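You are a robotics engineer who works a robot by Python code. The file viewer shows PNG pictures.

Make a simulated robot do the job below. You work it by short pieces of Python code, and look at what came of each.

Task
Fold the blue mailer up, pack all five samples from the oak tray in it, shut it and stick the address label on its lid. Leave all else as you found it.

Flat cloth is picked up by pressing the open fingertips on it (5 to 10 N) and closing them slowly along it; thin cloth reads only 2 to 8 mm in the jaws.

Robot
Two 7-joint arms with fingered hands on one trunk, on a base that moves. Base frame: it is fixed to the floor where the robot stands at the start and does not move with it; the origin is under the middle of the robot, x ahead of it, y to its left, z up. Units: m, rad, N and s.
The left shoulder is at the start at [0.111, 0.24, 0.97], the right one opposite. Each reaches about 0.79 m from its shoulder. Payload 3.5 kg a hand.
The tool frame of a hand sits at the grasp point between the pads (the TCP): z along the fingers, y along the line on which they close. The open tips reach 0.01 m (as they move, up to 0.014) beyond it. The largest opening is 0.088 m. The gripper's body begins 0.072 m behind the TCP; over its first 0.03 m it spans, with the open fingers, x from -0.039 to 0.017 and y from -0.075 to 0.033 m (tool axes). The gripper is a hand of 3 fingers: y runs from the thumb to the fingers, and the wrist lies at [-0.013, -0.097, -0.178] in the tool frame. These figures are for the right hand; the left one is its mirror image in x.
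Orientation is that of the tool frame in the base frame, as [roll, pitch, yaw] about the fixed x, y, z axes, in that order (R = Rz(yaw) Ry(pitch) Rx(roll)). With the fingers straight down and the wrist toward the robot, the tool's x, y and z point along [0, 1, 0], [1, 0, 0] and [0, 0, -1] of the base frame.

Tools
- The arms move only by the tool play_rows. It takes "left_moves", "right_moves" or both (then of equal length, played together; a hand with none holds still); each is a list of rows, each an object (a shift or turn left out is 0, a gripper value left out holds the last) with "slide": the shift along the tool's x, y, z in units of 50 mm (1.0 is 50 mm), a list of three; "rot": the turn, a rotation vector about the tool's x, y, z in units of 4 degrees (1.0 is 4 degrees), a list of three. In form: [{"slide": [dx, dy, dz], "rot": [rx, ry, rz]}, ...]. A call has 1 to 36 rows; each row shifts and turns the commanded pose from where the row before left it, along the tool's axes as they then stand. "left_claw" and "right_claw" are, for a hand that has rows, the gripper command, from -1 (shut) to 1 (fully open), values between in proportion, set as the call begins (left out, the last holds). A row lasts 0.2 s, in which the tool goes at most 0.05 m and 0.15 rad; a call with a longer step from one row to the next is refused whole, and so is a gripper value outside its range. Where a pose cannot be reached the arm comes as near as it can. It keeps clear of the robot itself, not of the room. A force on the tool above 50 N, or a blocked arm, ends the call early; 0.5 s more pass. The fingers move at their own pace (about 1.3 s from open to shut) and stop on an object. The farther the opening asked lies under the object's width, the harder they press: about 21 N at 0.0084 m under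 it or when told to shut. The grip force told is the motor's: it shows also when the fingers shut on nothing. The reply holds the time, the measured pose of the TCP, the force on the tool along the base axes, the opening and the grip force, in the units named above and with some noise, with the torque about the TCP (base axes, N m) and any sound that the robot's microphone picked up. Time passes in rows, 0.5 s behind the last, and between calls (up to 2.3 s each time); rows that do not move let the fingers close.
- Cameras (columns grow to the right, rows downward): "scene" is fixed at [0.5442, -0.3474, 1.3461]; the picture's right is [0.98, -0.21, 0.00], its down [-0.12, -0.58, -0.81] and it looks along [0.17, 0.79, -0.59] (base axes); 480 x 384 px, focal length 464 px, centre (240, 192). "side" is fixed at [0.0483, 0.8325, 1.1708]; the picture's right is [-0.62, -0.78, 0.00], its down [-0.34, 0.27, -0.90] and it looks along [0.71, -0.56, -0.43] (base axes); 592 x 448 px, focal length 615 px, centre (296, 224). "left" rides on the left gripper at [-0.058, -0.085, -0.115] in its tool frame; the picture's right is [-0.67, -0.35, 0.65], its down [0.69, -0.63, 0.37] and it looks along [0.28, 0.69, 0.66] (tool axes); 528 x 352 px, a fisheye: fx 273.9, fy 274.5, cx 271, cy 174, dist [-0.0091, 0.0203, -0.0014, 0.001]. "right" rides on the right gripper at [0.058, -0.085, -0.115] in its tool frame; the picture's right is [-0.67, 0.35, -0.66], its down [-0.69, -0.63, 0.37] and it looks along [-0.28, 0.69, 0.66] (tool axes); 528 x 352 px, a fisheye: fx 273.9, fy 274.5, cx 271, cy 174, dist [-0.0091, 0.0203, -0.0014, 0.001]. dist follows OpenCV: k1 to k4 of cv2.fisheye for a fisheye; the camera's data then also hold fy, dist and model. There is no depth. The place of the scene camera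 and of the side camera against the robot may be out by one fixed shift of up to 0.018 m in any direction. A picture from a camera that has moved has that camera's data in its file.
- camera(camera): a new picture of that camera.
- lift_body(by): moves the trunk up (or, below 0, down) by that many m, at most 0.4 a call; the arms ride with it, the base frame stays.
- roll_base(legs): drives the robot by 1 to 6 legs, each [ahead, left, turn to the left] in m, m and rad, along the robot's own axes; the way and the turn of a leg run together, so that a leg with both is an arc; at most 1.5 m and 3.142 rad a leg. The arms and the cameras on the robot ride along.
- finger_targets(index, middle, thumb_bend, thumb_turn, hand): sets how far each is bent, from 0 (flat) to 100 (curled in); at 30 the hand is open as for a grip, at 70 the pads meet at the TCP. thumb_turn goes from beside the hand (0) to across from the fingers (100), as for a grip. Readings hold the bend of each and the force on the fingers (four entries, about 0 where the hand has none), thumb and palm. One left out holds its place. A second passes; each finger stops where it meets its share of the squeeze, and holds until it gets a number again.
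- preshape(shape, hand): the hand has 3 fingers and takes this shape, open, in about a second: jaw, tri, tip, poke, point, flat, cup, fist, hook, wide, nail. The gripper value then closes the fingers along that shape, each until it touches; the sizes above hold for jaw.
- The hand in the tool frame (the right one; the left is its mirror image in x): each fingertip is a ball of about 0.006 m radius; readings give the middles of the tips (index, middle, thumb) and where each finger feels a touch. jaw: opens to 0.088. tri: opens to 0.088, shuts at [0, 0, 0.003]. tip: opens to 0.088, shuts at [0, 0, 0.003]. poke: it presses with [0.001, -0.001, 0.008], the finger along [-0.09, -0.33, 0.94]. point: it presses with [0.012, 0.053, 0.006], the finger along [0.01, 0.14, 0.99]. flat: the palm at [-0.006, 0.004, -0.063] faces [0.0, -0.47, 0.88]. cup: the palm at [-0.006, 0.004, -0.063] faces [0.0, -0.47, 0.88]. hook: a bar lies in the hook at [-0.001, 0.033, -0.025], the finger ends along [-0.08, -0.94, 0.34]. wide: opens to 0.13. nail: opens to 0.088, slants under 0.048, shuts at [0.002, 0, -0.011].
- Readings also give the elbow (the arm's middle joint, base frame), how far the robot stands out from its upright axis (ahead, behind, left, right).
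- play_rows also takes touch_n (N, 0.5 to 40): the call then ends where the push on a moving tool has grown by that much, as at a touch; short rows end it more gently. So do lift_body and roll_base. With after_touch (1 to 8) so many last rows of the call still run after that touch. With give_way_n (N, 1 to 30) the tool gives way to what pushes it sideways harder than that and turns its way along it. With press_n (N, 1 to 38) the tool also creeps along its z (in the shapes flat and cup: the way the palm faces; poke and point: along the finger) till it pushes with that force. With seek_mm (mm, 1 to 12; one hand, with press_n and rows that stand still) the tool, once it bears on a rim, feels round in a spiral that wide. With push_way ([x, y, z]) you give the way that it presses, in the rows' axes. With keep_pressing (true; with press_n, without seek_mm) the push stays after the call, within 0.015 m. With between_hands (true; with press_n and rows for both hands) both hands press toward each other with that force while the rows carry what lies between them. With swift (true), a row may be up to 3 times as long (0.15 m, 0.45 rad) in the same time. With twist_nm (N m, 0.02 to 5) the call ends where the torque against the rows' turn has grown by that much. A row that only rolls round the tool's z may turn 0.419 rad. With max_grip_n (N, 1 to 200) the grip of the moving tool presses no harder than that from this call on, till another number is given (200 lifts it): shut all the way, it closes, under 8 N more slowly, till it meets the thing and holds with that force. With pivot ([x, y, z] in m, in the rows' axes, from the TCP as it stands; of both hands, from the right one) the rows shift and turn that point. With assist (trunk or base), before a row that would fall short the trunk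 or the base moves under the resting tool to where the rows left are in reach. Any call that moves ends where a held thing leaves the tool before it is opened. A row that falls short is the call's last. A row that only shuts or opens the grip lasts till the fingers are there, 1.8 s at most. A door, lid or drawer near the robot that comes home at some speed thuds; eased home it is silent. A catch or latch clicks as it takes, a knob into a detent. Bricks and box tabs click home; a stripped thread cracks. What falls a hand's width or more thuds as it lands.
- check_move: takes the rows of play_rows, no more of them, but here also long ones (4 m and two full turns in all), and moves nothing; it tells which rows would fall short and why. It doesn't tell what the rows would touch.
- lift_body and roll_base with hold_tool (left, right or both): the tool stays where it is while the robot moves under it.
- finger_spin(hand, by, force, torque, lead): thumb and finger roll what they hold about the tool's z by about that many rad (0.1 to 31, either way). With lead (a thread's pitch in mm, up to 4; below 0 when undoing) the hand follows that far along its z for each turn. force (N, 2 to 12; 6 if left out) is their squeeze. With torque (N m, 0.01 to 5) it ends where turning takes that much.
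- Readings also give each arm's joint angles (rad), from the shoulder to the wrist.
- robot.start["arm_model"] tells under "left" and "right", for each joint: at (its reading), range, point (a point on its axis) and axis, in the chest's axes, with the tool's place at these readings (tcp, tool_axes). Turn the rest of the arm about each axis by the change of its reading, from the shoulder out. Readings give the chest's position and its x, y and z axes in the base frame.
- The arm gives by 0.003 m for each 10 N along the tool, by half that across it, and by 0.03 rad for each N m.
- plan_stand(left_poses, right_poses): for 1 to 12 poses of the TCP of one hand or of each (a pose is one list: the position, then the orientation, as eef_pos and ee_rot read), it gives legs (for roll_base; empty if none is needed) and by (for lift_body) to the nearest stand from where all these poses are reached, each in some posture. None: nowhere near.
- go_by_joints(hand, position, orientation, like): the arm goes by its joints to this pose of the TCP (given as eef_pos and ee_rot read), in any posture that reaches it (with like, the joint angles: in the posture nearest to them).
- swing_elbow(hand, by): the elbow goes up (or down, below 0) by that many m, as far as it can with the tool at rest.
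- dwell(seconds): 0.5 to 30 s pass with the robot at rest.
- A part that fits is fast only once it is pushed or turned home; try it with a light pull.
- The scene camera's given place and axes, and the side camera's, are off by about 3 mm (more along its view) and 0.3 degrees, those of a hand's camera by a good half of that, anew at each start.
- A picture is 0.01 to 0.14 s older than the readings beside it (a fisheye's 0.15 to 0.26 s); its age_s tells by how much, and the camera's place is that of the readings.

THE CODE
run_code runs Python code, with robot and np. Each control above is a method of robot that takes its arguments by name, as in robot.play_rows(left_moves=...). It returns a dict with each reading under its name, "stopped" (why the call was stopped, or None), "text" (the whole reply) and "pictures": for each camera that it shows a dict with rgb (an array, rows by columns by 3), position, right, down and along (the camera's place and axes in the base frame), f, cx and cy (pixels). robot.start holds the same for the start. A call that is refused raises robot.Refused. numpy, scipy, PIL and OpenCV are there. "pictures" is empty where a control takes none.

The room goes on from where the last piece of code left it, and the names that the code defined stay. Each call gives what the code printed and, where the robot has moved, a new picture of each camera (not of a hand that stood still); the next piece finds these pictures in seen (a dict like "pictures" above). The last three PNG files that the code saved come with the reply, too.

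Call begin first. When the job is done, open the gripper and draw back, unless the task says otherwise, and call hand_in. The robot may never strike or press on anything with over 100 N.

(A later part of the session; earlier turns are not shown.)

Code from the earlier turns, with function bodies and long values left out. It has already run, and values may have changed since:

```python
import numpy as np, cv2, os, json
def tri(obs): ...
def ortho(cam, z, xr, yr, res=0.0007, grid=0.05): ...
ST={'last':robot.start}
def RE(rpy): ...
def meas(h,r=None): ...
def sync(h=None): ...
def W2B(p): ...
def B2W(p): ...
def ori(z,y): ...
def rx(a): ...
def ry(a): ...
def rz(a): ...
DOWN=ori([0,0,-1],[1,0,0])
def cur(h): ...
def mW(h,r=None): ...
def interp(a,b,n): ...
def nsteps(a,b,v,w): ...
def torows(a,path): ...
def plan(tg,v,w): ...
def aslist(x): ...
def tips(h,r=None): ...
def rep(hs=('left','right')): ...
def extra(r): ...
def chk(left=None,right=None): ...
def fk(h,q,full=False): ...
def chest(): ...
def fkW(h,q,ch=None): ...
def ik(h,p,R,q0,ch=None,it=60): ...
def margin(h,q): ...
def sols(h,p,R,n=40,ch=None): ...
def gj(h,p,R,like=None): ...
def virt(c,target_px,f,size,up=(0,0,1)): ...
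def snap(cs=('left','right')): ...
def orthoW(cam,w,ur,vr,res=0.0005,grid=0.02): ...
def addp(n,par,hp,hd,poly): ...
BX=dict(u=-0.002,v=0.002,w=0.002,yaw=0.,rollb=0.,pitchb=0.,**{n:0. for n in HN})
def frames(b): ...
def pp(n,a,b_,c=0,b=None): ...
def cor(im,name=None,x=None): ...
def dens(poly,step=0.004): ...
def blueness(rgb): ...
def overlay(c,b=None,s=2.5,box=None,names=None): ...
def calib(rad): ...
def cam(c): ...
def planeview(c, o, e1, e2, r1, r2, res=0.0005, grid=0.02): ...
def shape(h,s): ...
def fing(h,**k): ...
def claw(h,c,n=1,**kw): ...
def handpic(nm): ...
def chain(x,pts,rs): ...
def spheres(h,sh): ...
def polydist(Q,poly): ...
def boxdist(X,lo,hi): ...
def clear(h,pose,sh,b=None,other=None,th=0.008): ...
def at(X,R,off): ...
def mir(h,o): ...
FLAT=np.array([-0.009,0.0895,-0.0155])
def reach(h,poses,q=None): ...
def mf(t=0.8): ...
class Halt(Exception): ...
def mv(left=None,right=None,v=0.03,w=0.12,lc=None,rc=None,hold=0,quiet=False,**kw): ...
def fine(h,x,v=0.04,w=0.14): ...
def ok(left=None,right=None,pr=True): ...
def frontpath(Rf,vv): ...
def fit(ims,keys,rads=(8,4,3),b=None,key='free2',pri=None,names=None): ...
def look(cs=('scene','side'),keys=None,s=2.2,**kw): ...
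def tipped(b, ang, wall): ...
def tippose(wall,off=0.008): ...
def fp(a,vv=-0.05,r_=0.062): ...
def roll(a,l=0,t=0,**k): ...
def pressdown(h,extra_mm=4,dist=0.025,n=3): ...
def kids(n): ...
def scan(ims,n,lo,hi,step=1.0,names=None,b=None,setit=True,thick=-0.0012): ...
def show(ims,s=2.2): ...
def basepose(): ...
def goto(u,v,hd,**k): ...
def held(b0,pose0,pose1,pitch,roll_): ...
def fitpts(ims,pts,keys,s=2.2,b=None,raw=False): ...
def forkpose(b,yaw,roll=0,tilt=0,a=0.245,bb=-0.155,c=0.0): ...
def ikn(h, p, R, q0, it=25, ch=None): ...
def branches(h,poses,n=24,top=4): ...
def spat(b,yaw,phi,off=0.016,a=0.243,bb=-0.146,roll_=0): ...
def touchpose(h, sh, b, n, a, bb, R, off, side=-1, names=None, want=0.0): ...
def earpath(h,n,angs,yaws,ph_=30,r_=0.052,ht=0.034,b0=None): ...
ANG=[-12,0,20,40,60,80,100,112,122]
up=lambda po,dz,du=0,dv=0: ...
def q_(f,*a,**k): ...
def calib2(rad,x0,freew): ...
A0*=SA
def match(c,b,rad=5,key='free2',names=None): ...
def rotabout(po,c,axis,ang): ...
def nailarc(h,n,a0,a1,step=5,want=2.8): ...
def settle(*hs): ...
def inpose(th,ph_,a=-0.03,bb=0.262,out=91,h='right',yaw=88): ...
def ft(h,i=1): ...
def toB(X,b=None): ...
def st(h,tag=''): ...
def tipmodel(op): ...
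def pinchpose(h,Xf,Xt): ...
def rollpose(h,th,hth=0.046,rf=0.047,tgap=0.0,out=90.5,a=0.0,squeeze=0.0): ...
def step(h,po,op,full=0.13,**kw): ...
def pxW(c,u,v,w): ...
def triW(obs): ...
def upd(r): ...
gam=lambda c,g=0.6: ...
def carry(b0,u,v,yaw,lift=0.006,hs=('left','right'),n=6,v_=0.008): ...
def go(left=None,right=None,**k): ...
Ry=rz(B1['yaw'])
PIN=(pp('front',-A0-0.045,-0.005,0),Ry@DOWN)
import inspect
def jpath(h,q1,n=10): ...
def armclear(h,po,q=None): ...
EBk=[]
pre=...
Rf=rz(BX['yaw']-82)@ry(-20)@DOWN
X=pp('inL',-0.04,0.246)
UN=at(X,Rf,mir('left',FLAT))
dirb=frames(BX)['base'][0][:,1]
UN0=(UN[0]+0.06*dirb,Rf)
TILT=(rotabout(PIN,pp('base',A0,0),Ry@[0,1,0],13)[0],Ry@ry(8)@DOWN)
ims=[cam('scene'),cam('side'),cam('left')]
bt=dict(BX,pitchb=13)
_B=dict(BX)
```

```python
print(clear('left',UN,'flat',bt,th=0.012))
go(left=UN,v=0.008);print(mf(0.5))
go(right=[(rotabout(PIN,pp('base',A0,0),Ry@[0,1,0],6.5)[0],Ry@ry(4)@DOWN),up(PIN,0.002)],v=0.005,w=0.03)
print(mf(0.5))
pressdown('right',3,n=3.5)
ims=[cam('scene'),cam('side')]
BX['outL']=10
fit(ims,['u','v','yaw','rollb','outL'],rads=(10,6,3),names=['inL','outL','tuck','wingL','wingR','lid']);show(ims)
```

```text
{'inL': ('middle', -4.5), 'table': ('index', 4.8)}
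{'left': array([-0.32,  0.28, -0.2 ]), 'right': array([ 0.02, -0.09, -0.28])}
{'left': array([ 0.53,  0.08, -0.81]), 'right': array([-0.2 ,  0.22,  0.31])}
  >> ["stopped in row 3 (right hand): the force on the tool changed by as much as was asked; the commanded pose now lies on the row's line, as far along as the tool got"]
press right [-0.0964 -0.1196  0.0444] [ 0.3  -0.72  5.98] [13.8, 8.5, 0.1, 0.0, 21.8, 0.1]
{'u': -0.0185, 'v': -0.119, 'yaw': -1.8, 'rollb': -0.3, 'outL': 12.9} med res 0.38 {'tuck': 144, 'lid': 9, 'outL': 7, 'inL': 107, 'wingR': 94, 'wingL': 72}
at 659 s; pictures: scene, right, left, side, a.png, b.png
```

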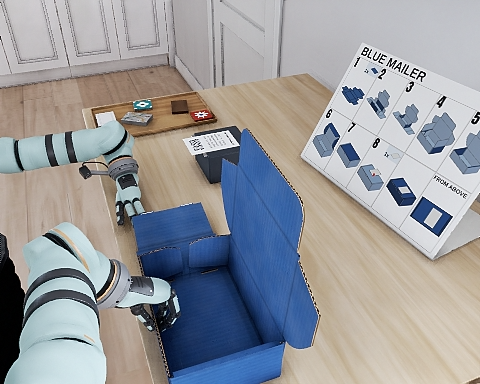

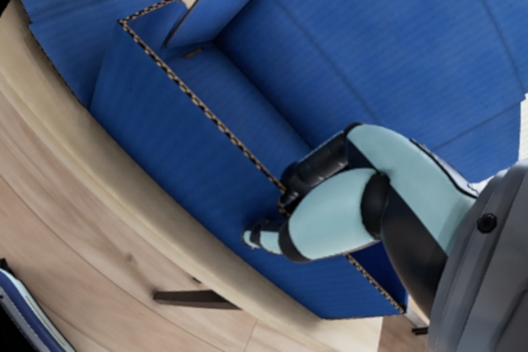

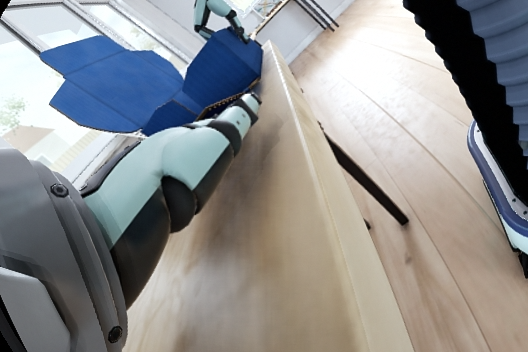

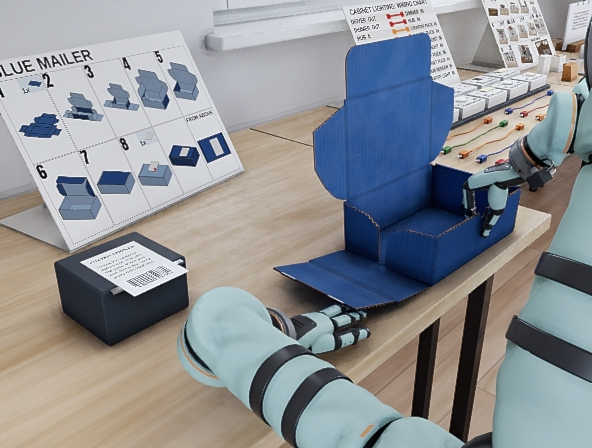

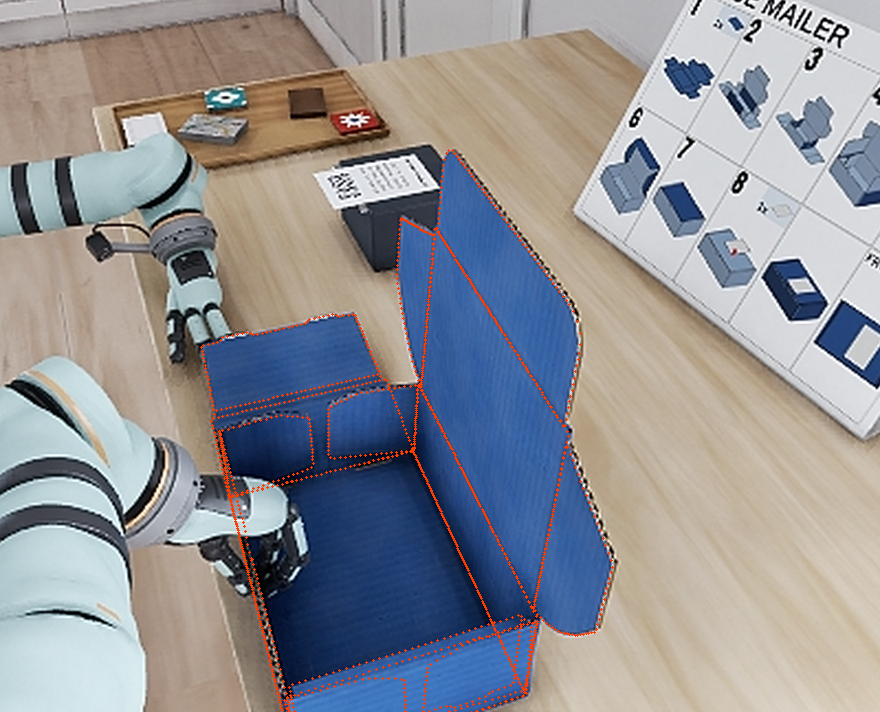

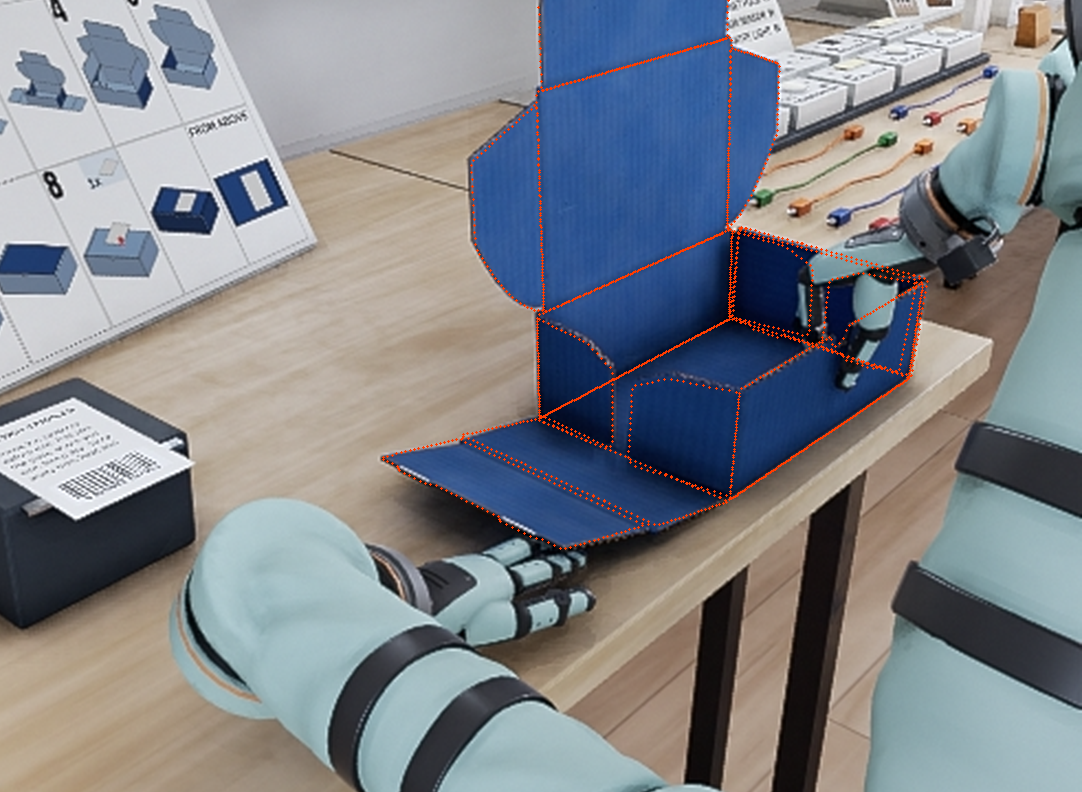

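```python
go(right=up(cur('right'),-0.001),v=0.002);print(mf(0.5))
BX['rollb']=0;B1=dict(BX)
RS=[]
for out,ph,bb,yw in zip([20,35,50,65,78,88],[20,19,17,15,12,10],[.25,.25,.252,.255,.258,.26],[82,83,84,85,86,88]):
    b=dict(B1,outL=out);po=touchpose('left','flat',b,'inL',-0.02 if out>25 else -0.03,bb,rz(B1['yaw']-yw)@ry(-ph)@DOWN,mir('left',FLAT));RS.append(po)
    print(out,po[0],clear('left',po,'flat',b,th=0.02,other=(cur('right'),-1)),armclear('left',po)[:2])
RI=[]
for th,ph in zip([5,15,30,45,57,70,83,95,108],[10,8,5,2,0,-4,-8,-11,-14]):
    po,b=inpose(th,ph,h='left',**({} if th<50 else dict(a=-0.02,bb=0.258)));RI.append(po)
    print(th,po[0],clear('left',po,'flat',b,th=0.02,other=(cur('right'),-1)),armclear('left',po)[:2])
print(ok(left=RS+RI));reach('left',RS+RI)
```

```text
{'left': array([-0.14,  0.4 , -0.12]), 'right': array([ 0.23, -1.03,  9.06])}
20 [-0.058   0.2058 -0.011 ] {'inL': ('middle', -0.5)} ({'table': 68, 'printer': 125, 'label': 91}, np.float64(0.0))
35 [-0.0472  0.1911  0.0261] {'inL': ('middle', -0.1)} ({'table': 100, 'printer': 127, 'label': 96}, np.float64(0.0001))
50 [-0.0466  0.1728  0.0568] {'inL': ('middle', -0.0)} ({'table': 125, 'printer': 143, 'label': 116}, np.float64(0.0))
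65 [-0.0461  0.1478  0.0827] {'inL': ('middle', -0.0)} ({'table': 141, 'printer': 161, 'label': 136}, np.float64(0.0))
78 [-0.0457  0.1222  0.1014] {'inL': ('middle', -0.0)} ({'table': 149, 'printer': 178, 'label': 156}, np.float64(0.0002))
88 [-0.0435  0.1001  0.1106] {'inL': ('middle', -0.0)} ({'table': 147, 'printer': 186, 'label': 168}, np.float64(0.0))
5 [-0.0539  0.0878  0.1135] {'inL': ('middle', -0.0)} ({'table': 146, 'printer': 196, 'label': 178}, np.float64(0.0))
15 [-0.0542  0.0784  0.116 ] {'inL': ('middle', -0.0)} ({'table': 144, 'printer': 204, 'label': 184}, np.float64(0.0))
30 [-0.0547  0.0646  0.1164] {'inL': ('middle', -0.0)} ({'table': 138, 'printer': 211, 'label': 190}, np.float64(0.0001))
45 [-0.0552  0.0521  0.1133] {'inL': ('middle', -0.0)} ({'table': 133, 'printer': 215, 'label': 192}, np.float64(0.0002))
57 [-0.0453  0.0466  0.1057] {'inL': ('middle', -0.0)} ({'table': 129, 'printer': 208, 'label': 186}, np.float64(0.0003))
70 [-0.0456  0.0401  0.1017] {'inL': ('middle', -0.0)} ({'table': 128, 'printer': 210, 'label': 186}, np.float64(0.0))
83 [-0.0457  0.0356  0.0965] {'inL': ('middle', -0.0)} ({'table': 128, 'printer': 210, 'label': 186}, np.float64(0.0))
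95 [-0.0458  0.0334  0.0898] {'inL': ('middle', -0.0)} ({'table': 127, 'printer': 209, 'label': 184}, np.float64(0.0))
108 [-0.0458  0.0335  0.0821] {'inL': ('middle', -0.0)} ({'table': 126, 'printer': 208, 'label': 183}, np.float64(0.0))
True
    [-0.02  0.55  0.27  1.73  2.07 -1.7  -0.86] e 0.0000 elbow [-0.35  0.38  0.13]
    [ 0.02  0.61  0.24  1.82  2.08 -1.69 -0.73] e 0.0000 elbow [-0.33  0.39  0.14]
    [ 0.06  0.66  0.21  1.93  2.06 -1.68 -0.59] e 0.0000 elbow [-0.32  0.4   0.14]
    [ 0.12  0.71  0.15  2.01  2.02 -1.67 -0.45] e 0.0000 elbow [-0.29  0.4   0.15]
    [ 0.2   0.75  0.07  2.07  1.97 -1.67 -0.31] e 0.0000 elbow [-0.27  0.4   0.16]
    [ 0.29  0.77 -0.01  2.08  1.95 -1.69 -0.23] e 0.0000 elbow [-0.24  0.39  0.17]
    [ 0.3   0.76 -0.03  2.12  1.92 -1.68 -0.18] e 0.0000 elbow [-0.24  0.39  0.16]
    [ 0.34  0.77 -0.08  2.13  1.89 -1.69 -0.12] e 0.0000 elbow [-0.23  0.38  0.17]
    [ 0.41  0.77 -0.15  2.14  1.84 -1.71 -0.03] e 0.0000 elbow [-0.21  0.38  0.17]
    [ 0.47  0.77 -0.22  2.14  1.8  -1.74  0.04] e 0.0000 elbow [-0.2   0.37  0.17]
    [ 0.51  0.75 -0.27  2.09  1.77 -1.75  0.05] e 0.0000 elbow [-0.19  0.36  0.17]
    [ 0.57  0.75 -0.34  2.08  1.75 -1.8   0.13] e 0.0000 elbow [-0.18  0.35  0.18]
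    [ 0.62  0.75 -0.41  2.06  1.73 -1.84  0.2 ] e 0.0000 elbow [-0.17  0.34  0.19]
    [ 0.65  0.75 -0.45  2.04  1.72 -1.87  0.24] e 0.0000 elbow [-0.16  0.34  0.19]
    [ 0.68  0.74 -0.5   2.03  1.7  -1.9   0.27] e 0.0000 elbow [-0.15  0.33  0.19]
at 660 s; pictures: scene, side
```

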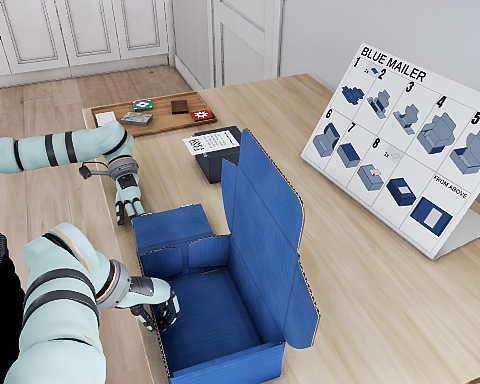

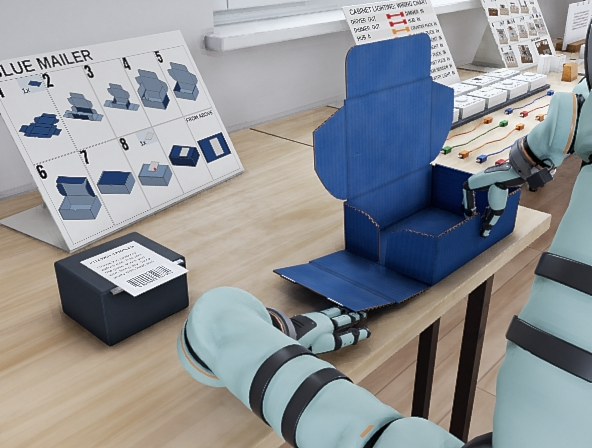

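```python
for po in RS[:4]:
    go(left=po,v=0.007,w=0.05);print(mf(0.5))
BX['outL']=65
ims=look(('scene','side','right'),keys=['u','v','yaw','outL','inL'],rads=(10,6,3),names=['inL','outL','tuck','wingL','wingR','lid'])
```

```text
{'left': array([-0.24,  0.08, -1.28]), 'right': array([-0.02, -0.81,  8.93])}
{'left': array([-0.01,  0.78, -1.09]), 'right': array([-0.63, -0.5 ,  8.76])}
{'left': array([ 0.53,  0.8 , -0.86]), 'right': array([-0.93, -1.16,  8.81])}
{'left': array([0.18, 1.26, 0.39]), 'right': array([-0.27, -1.41,  8.57])}
{'u': -0.0182, 'v': -0.118, 'yaw': -2.0, 'outL': 60.9, 'inL': 17.5} med res 0.37 {'tuck': 143, 'lid': 8, 'outL': 6, 'inL': 68, 'wingR': 104, 'wingL': 62}
at 669 s; pictures: scene, left, side, a.png, b.png, c.png
```

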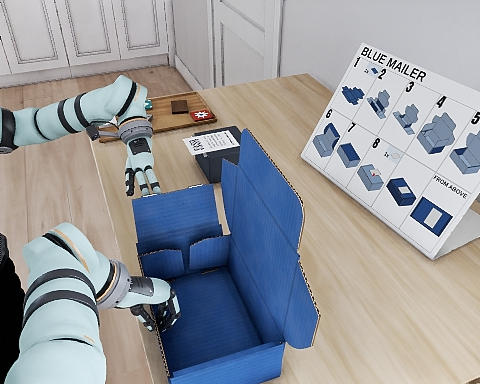

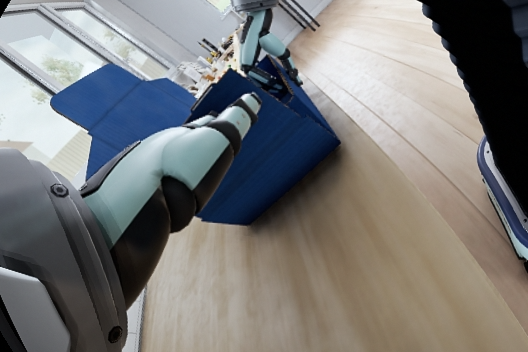

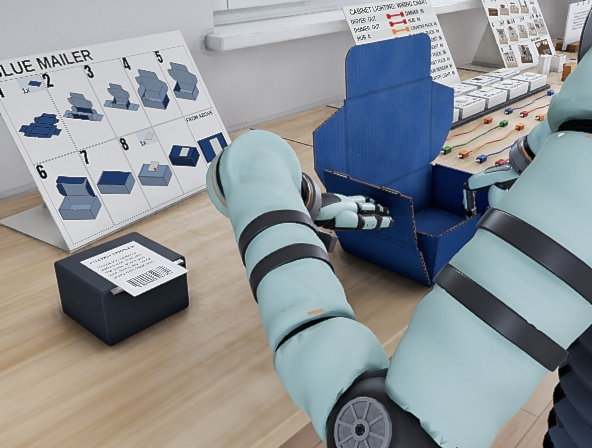

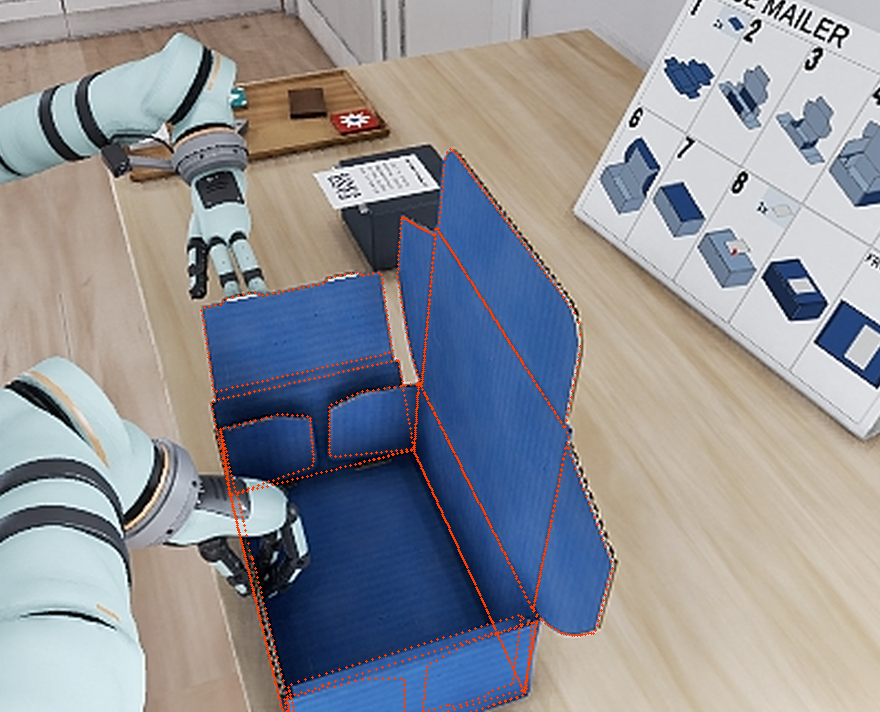

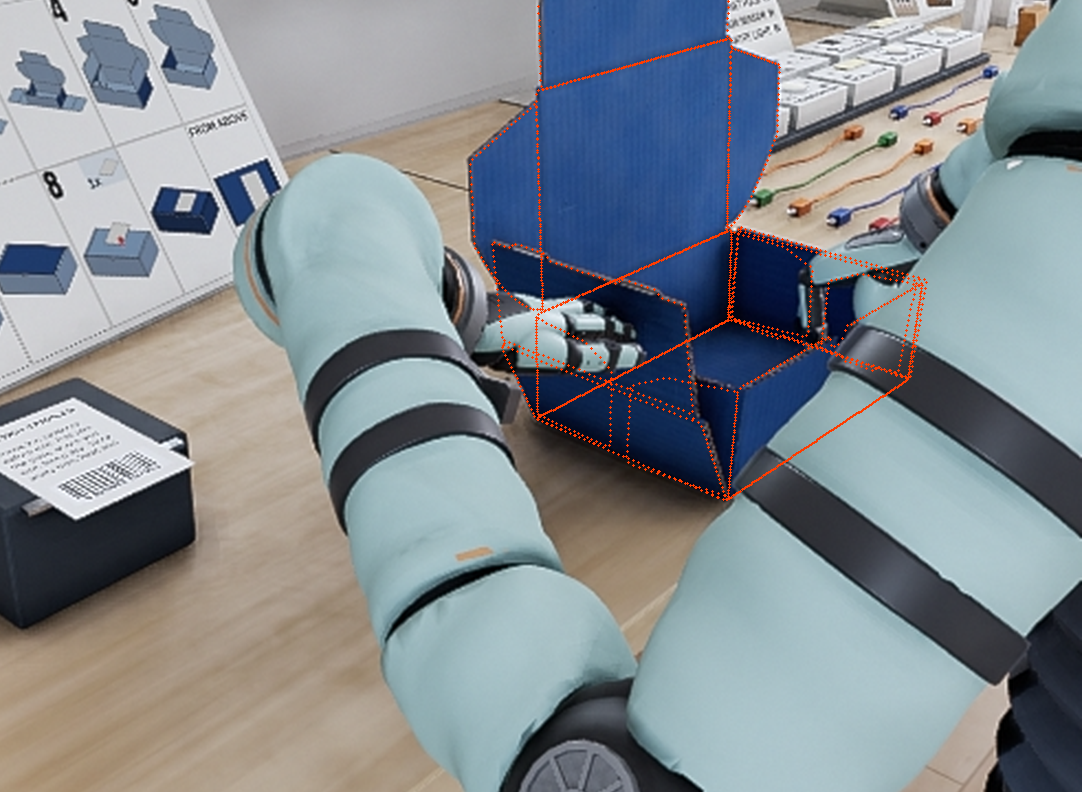

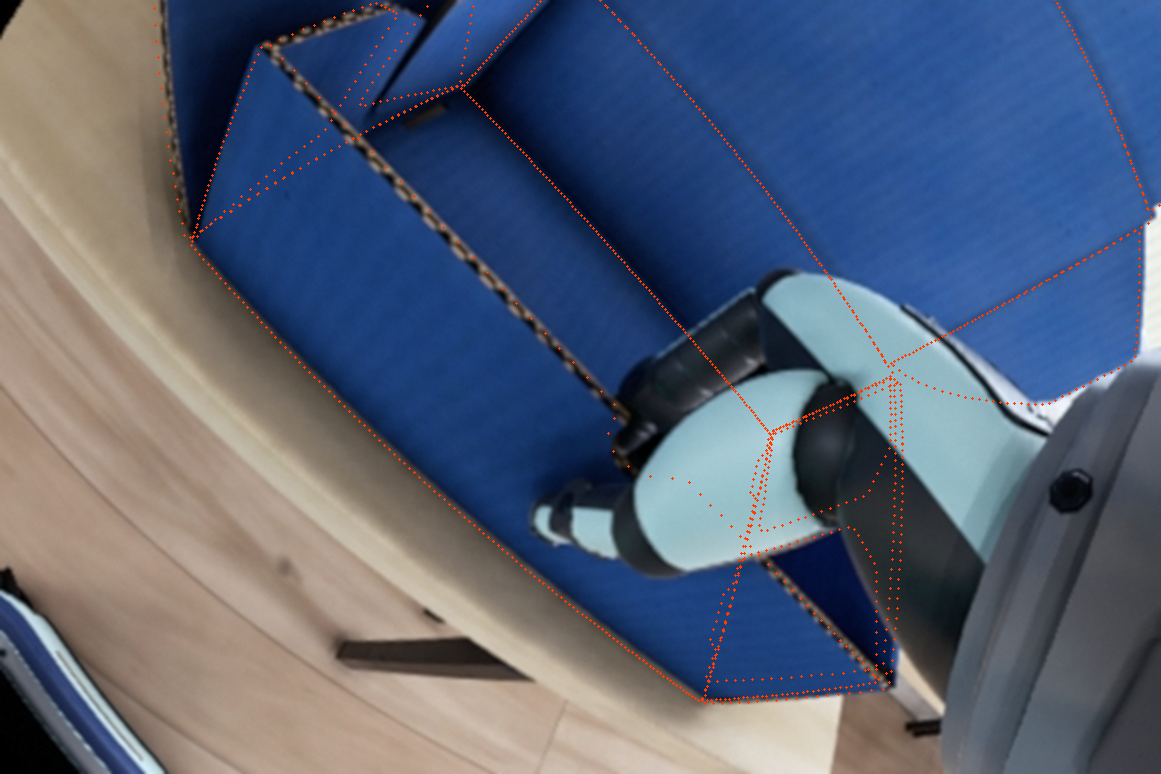

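```python
for po in RS[4:]+RI[:4]:
    go(left=po,v=0.006,w=0.05);print(mf(0.5))
BX.update(outL=90,spL=22,inL=23,feL=90,beL=90)
ims=look(('scene','side','right'),keys=['u','v','yaw','outL','spL','inL'],rads=(10,6,3),names=['inL','outL','tuck','wingL','wingR','lid'])
```

```text
{'left': array([ 0.36,  1.07, -0.42]), 'right': array([ 0.09, -0.34,  8.68])}
{'left': array([ 0.1 ,  1.18, -0.3 ]), 'right': array([-0.68, -0.26,  8.68])}
{'left': array([-0.32,  0.54, -0.11]), 'right': array([-0.48,  0.73,  8.09])}
{'left': array([-0.06,  1.05, -0.16]), 'right': array([-0.55,  0.33,  8.48])}
{'left': array([-0.47,  1.24,  1.02]), 'right': array([0.3 , 0.24, 8.12])}
{'left': array([0.11, 1.34, 1.18]), 'right': array([ 0.1 , -0.53,  8.06])}
{'u': -0.018, 'v': -0.1176, 'yaw': -2.0, 'outL': 93.0, 'spL': 21.7, 'inL': 20.4} med res 0.27 {'tuck': 121, 'lid': 4, 'outL': 3, 'inL': 50, 'wingR': 94, 'wingL': 20}
at 679 s; pictures: scene, left, side, a.png, b.png, c.png
```

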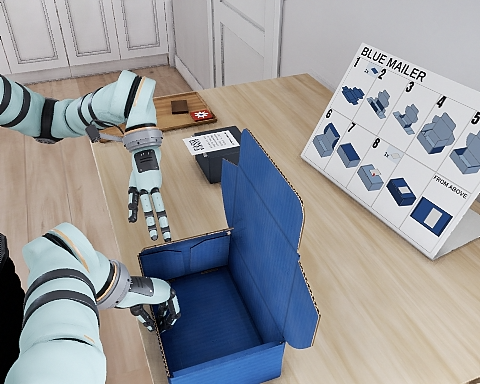

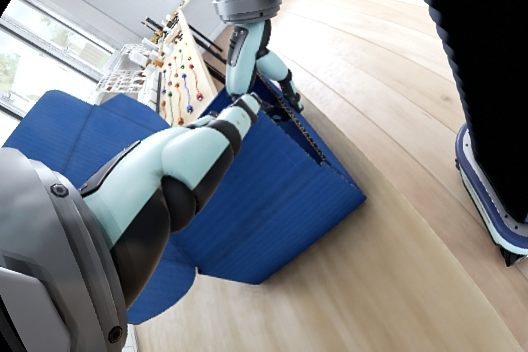

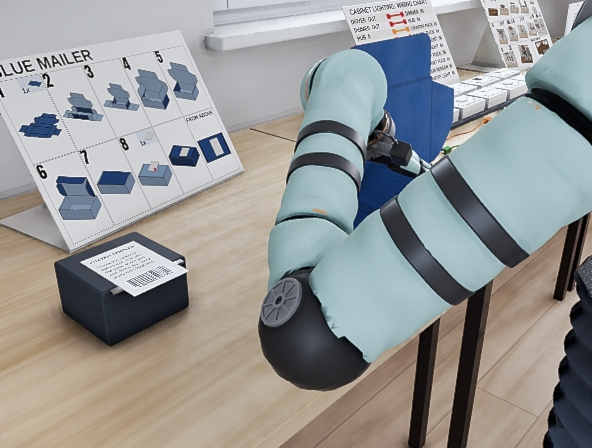

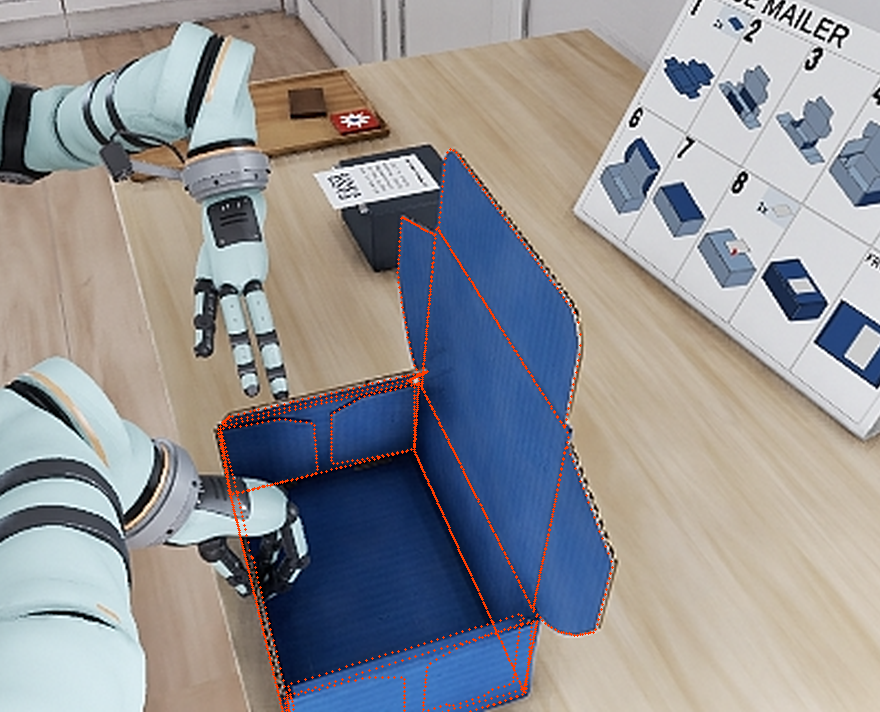

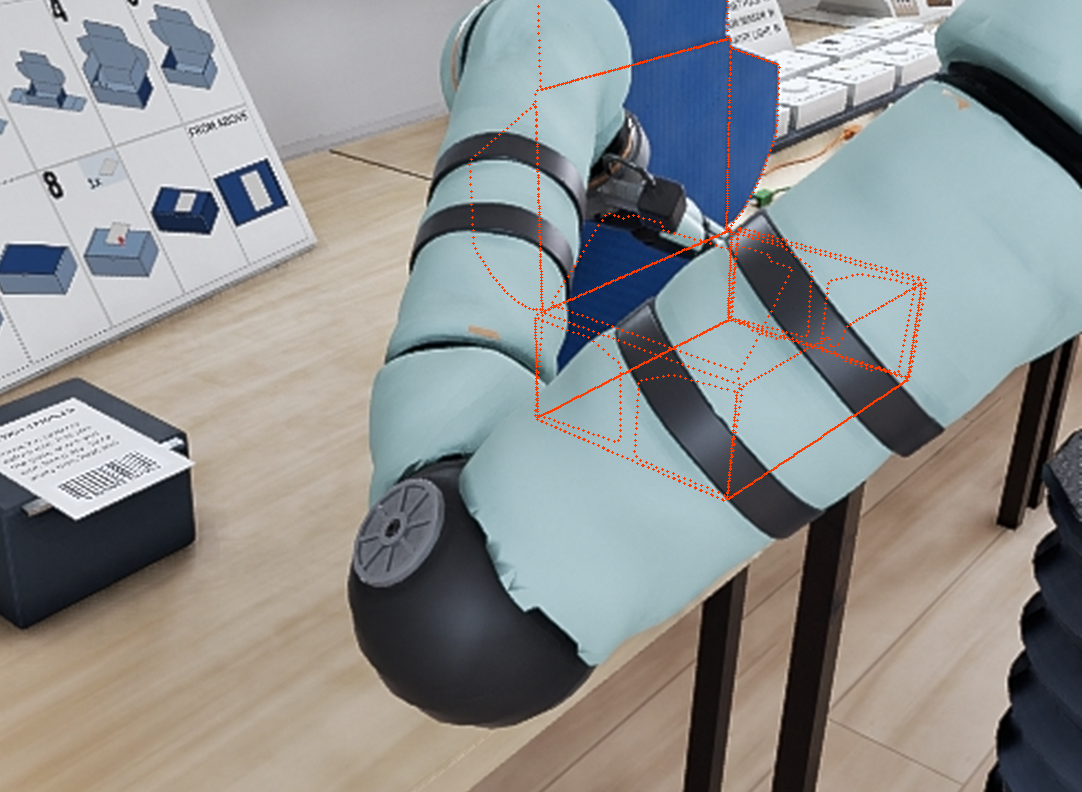

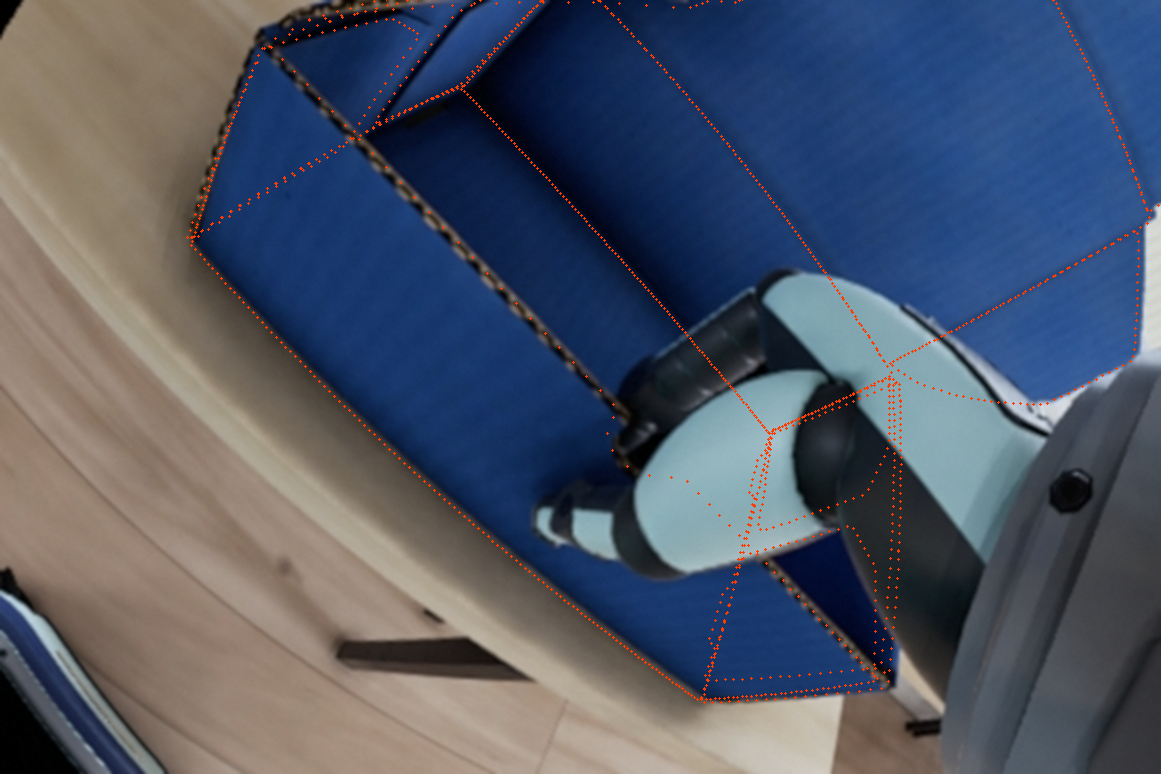

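```python
for po in RI[4:]:
    go(left=po,v=0.005,w=0.05);f=mf(0.5);print(f)
    if np.linalg.norm(f['left'])>6: break
BX.update(outL=91,spL=54,inL=54)
st('left')
ims=look(('scene','left','right'))
```

```text
{'left': array([-1.25,  0.78,  1.67]), 'right': array([0.58, 0.03, 7.64])}
{'left': array([-0.59,  0.14,  2.02]), 'right': array([0.33, 0.11, 7.96])}
{'left': array([ 0.52, -0.93,  1.75]), 'right': array([0.48, 0.59, 7.77])}
{'left': array([-0.19,  0.31,  1.24]), 'right': array([0.15, 0.21, 7.84])}
{'left': array([-0.65, -0.72,  1.53]), 'right': array([0.49, 0.63, 7.64])}
 tips(box) [[-42.0, 64.0, 80.0], [-23.0, 58.0, 73.0], [-67.0, 92.0, 107.0]] F [-0.44 -0.2   0.98] ff [0.0, 1.1, 0.0, 0.0, 0.0, 0.1] bend [0.0, 0.0, 70.0, 0.0]
at 687 s; pictures: scene, left, side, a.png, b.png, c.png
```

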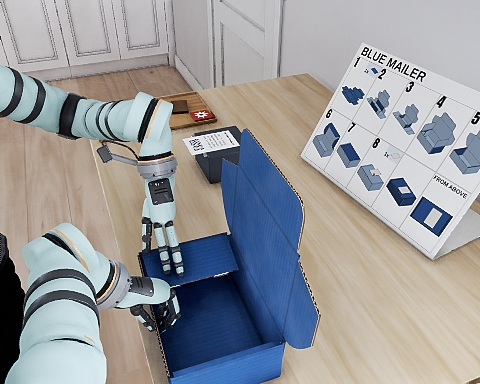

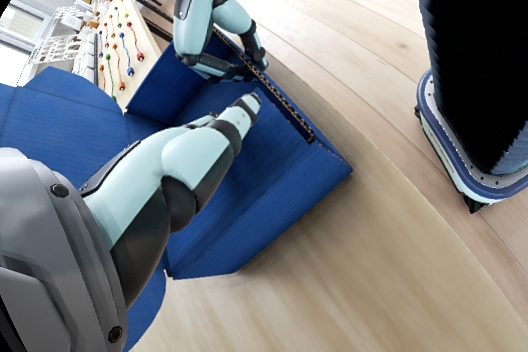

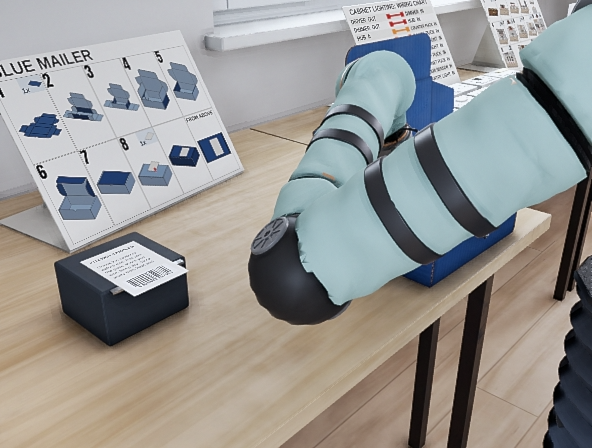

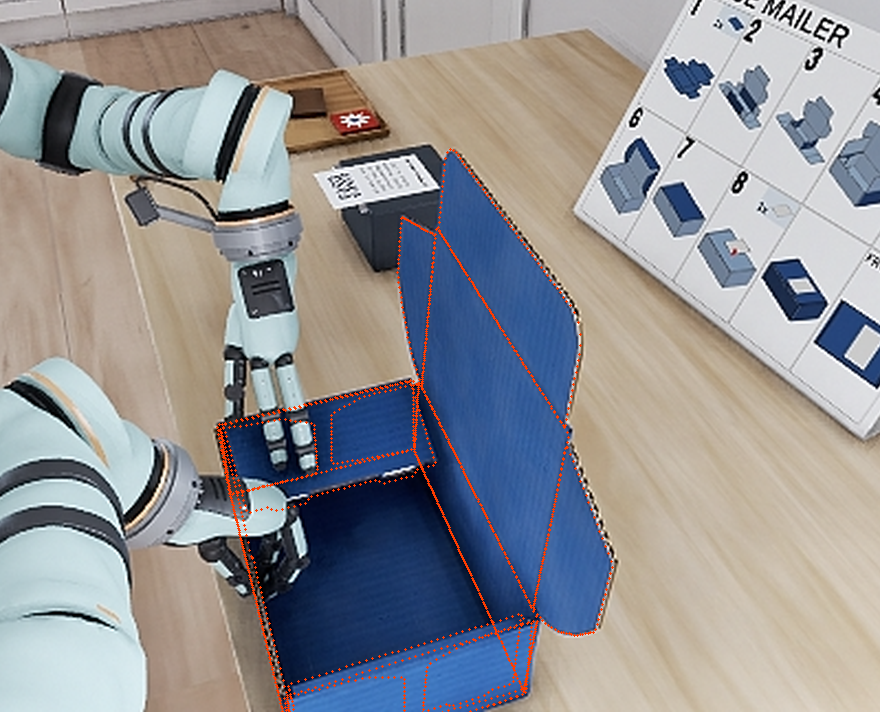

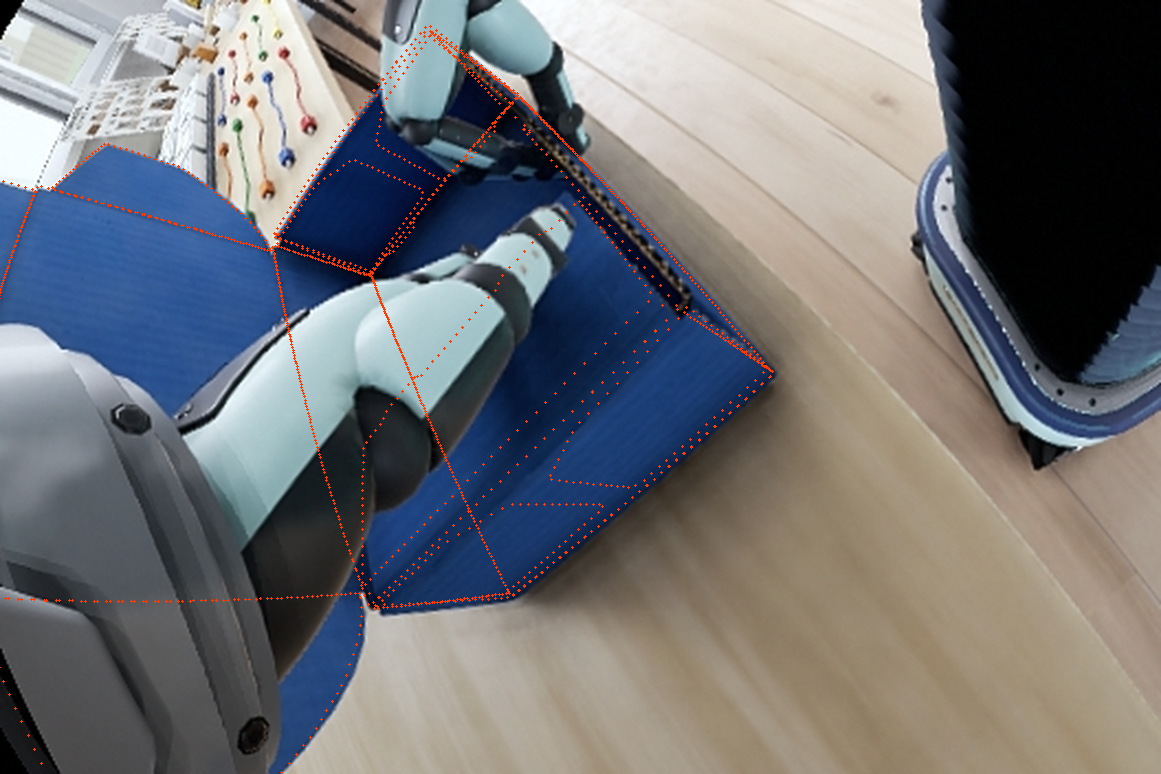

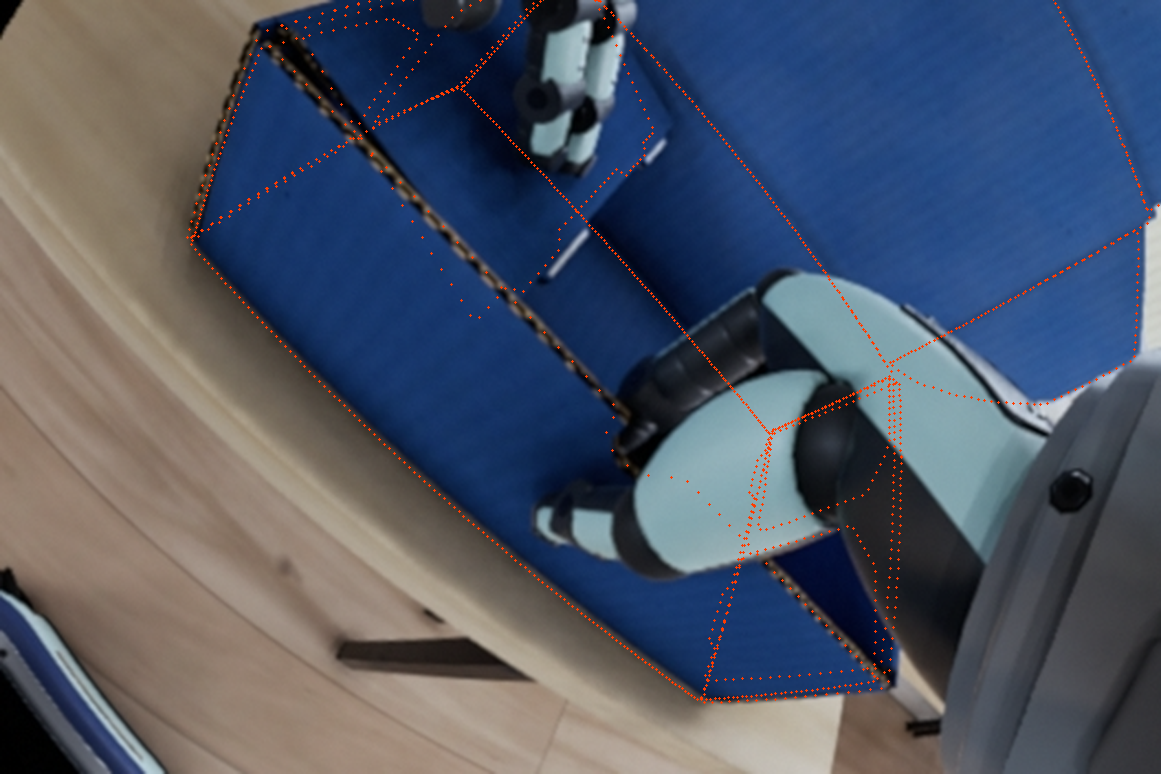

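```python
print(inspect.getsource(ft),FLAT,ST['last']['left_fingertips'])
BX.update(outL=89,spL=52,inL=52)
fing('left',thumb_bend=0);st('left','tb0')
fing('left',thumb_turn=100);st('left','tt100')
print(ST['last']['left_fingertips'])
for tg in (.068,.045,.02,.001):
    (po,op),b=rollpose('left',106,hth=.052,rf=.05,tgap=tg)
    print(tg,po[0],'tilt',np.round(po[1][:,2],2),op,clear('left',po,'wide',b,th=0.006,other=(cur('right'),-1)))
print(cur('left'))
```

```text
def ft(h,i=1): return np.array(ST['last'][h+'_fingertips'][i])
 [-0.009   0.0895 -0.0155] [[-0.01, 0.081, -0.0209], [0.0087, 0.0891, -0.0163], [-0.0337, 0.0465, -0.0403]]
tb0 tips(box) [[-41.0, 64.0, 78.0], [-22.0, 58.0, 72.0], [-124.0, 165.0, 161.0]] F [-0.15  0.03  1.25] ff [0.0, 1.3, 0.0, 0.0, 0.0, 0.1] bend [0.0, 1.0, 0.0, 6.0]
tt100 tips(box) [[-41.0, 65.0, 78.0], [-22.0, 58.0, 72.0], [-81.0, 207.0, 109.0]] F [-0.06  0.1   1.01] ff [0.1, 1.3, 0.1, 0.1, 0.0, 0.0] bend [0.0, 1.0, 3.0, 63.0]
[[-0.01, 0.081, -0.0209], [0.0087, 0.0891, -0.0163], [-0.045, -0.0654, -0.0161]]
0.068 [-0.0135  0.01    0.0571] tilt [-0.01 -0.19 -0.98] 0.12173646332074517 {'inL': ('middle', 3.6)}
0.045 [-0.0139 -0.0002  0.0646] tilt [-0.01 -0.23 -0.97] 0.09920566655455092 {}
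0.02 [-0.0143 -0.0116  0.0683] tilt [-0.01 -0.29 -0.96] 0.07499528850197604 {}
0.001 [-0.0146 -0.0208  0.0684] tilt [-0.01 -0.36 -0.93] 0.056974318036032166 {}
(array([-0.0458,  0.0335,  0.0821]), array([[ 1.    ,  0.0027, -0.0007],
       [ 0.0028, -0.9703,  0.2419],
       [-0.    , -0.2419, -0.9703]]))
at 692 s; pictures: scene, left, side
```

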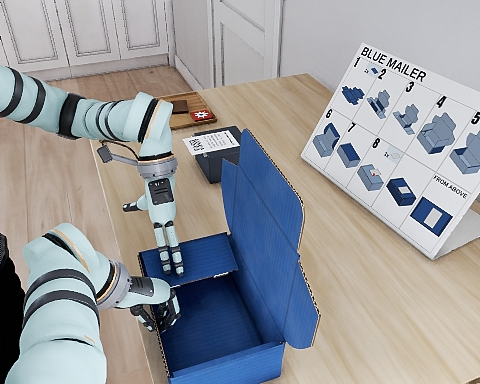

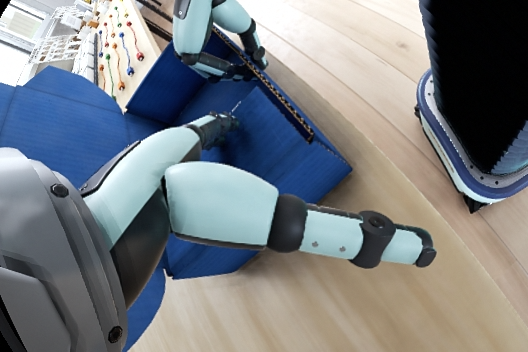

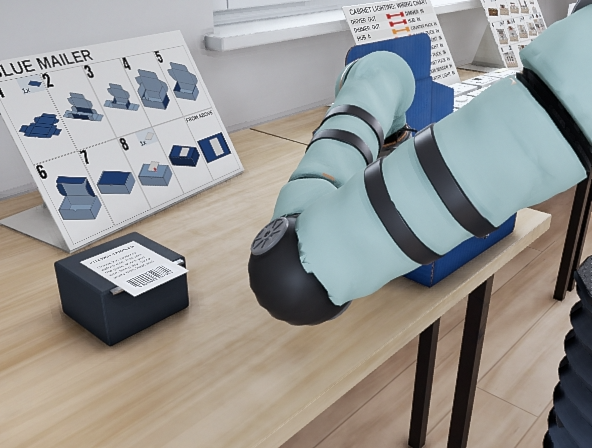

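```python
fing('left',thumb_turn=100);st('left','tt100')
p,R=cur('left');Xm=p+R@ft('left')
go(left=(p-0.006*dirb+[0,0,0.0],R),v=0.004)
fing('left',index=7,middle=7);st('left','f7');print(ST['last']['left_fingertips'])
go(left=(Xm-R@ft('left'),R),v=0.004);st('left','comp')
shape('left','wide');st('left','wide');print(ST['last']['left_fingertips'],ST['last']['left_grip_width'])
ims=look(('scene','left','right'))
```

```text
tt100 tips(box) [[-41.0, 65.0, 78.0], [-22.0, 59.0, 72.0], [-38.0, 210.0, 100.0]] F [-0.06 -0.09  0.83] ff [0.1, 1.2, 0.0, 0.0, 0.1, 0.0] bend [0.0, 1.0, 3.0, 95.0]
f7 tips(box) [[-41.0, 65.0, 73.0], [-23.0, 63.0, 67.0], [-39.0, 203.0, 100.0]] F [ 0.28 -1.07  1.3 ] ff [0.1, 1.5, 0.0, 0.1, 0.0, 0.0] bend [6.0, 8.0, 3.0, 95.0]
[[-0.0093, 0.0746, -0.0133], [0.009, 0.0793, -0.0083], [-0.0023, -0.065, -0.0065]]
comp tips(box) [[-41.0, 61.0, 79.0], [-22.0, 61.0, 73.0], [-38.0, 198.0, 106.0]] F [-0.14 -0.49  1.26] ff [0.0, 0.9, 0.1, 0.1, 0.1, 0.0] bend [6.0, 10.0, 3.0, 95.0]
wide tips(box) [[-36.0, 65.0, 79.0], [-23.0, 65.0, 80.0], [-36.0, 203.0, 114.0]] F [ 0.21 -0.31  0.76] ff [0.0, 1.2, 0.0, 0.0, 0.0, 0.0] bend [13.0, 15.0, 0.0, 100.0]
[[-0.0042, 0.0705, -0.0121], [0.0085, 0.0709, -0.0129], [0.0006, -0.0712, -0.0133]] 0.1297
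at 698 s; pictures: scene, left, side, a.png, b.png, c.png
```

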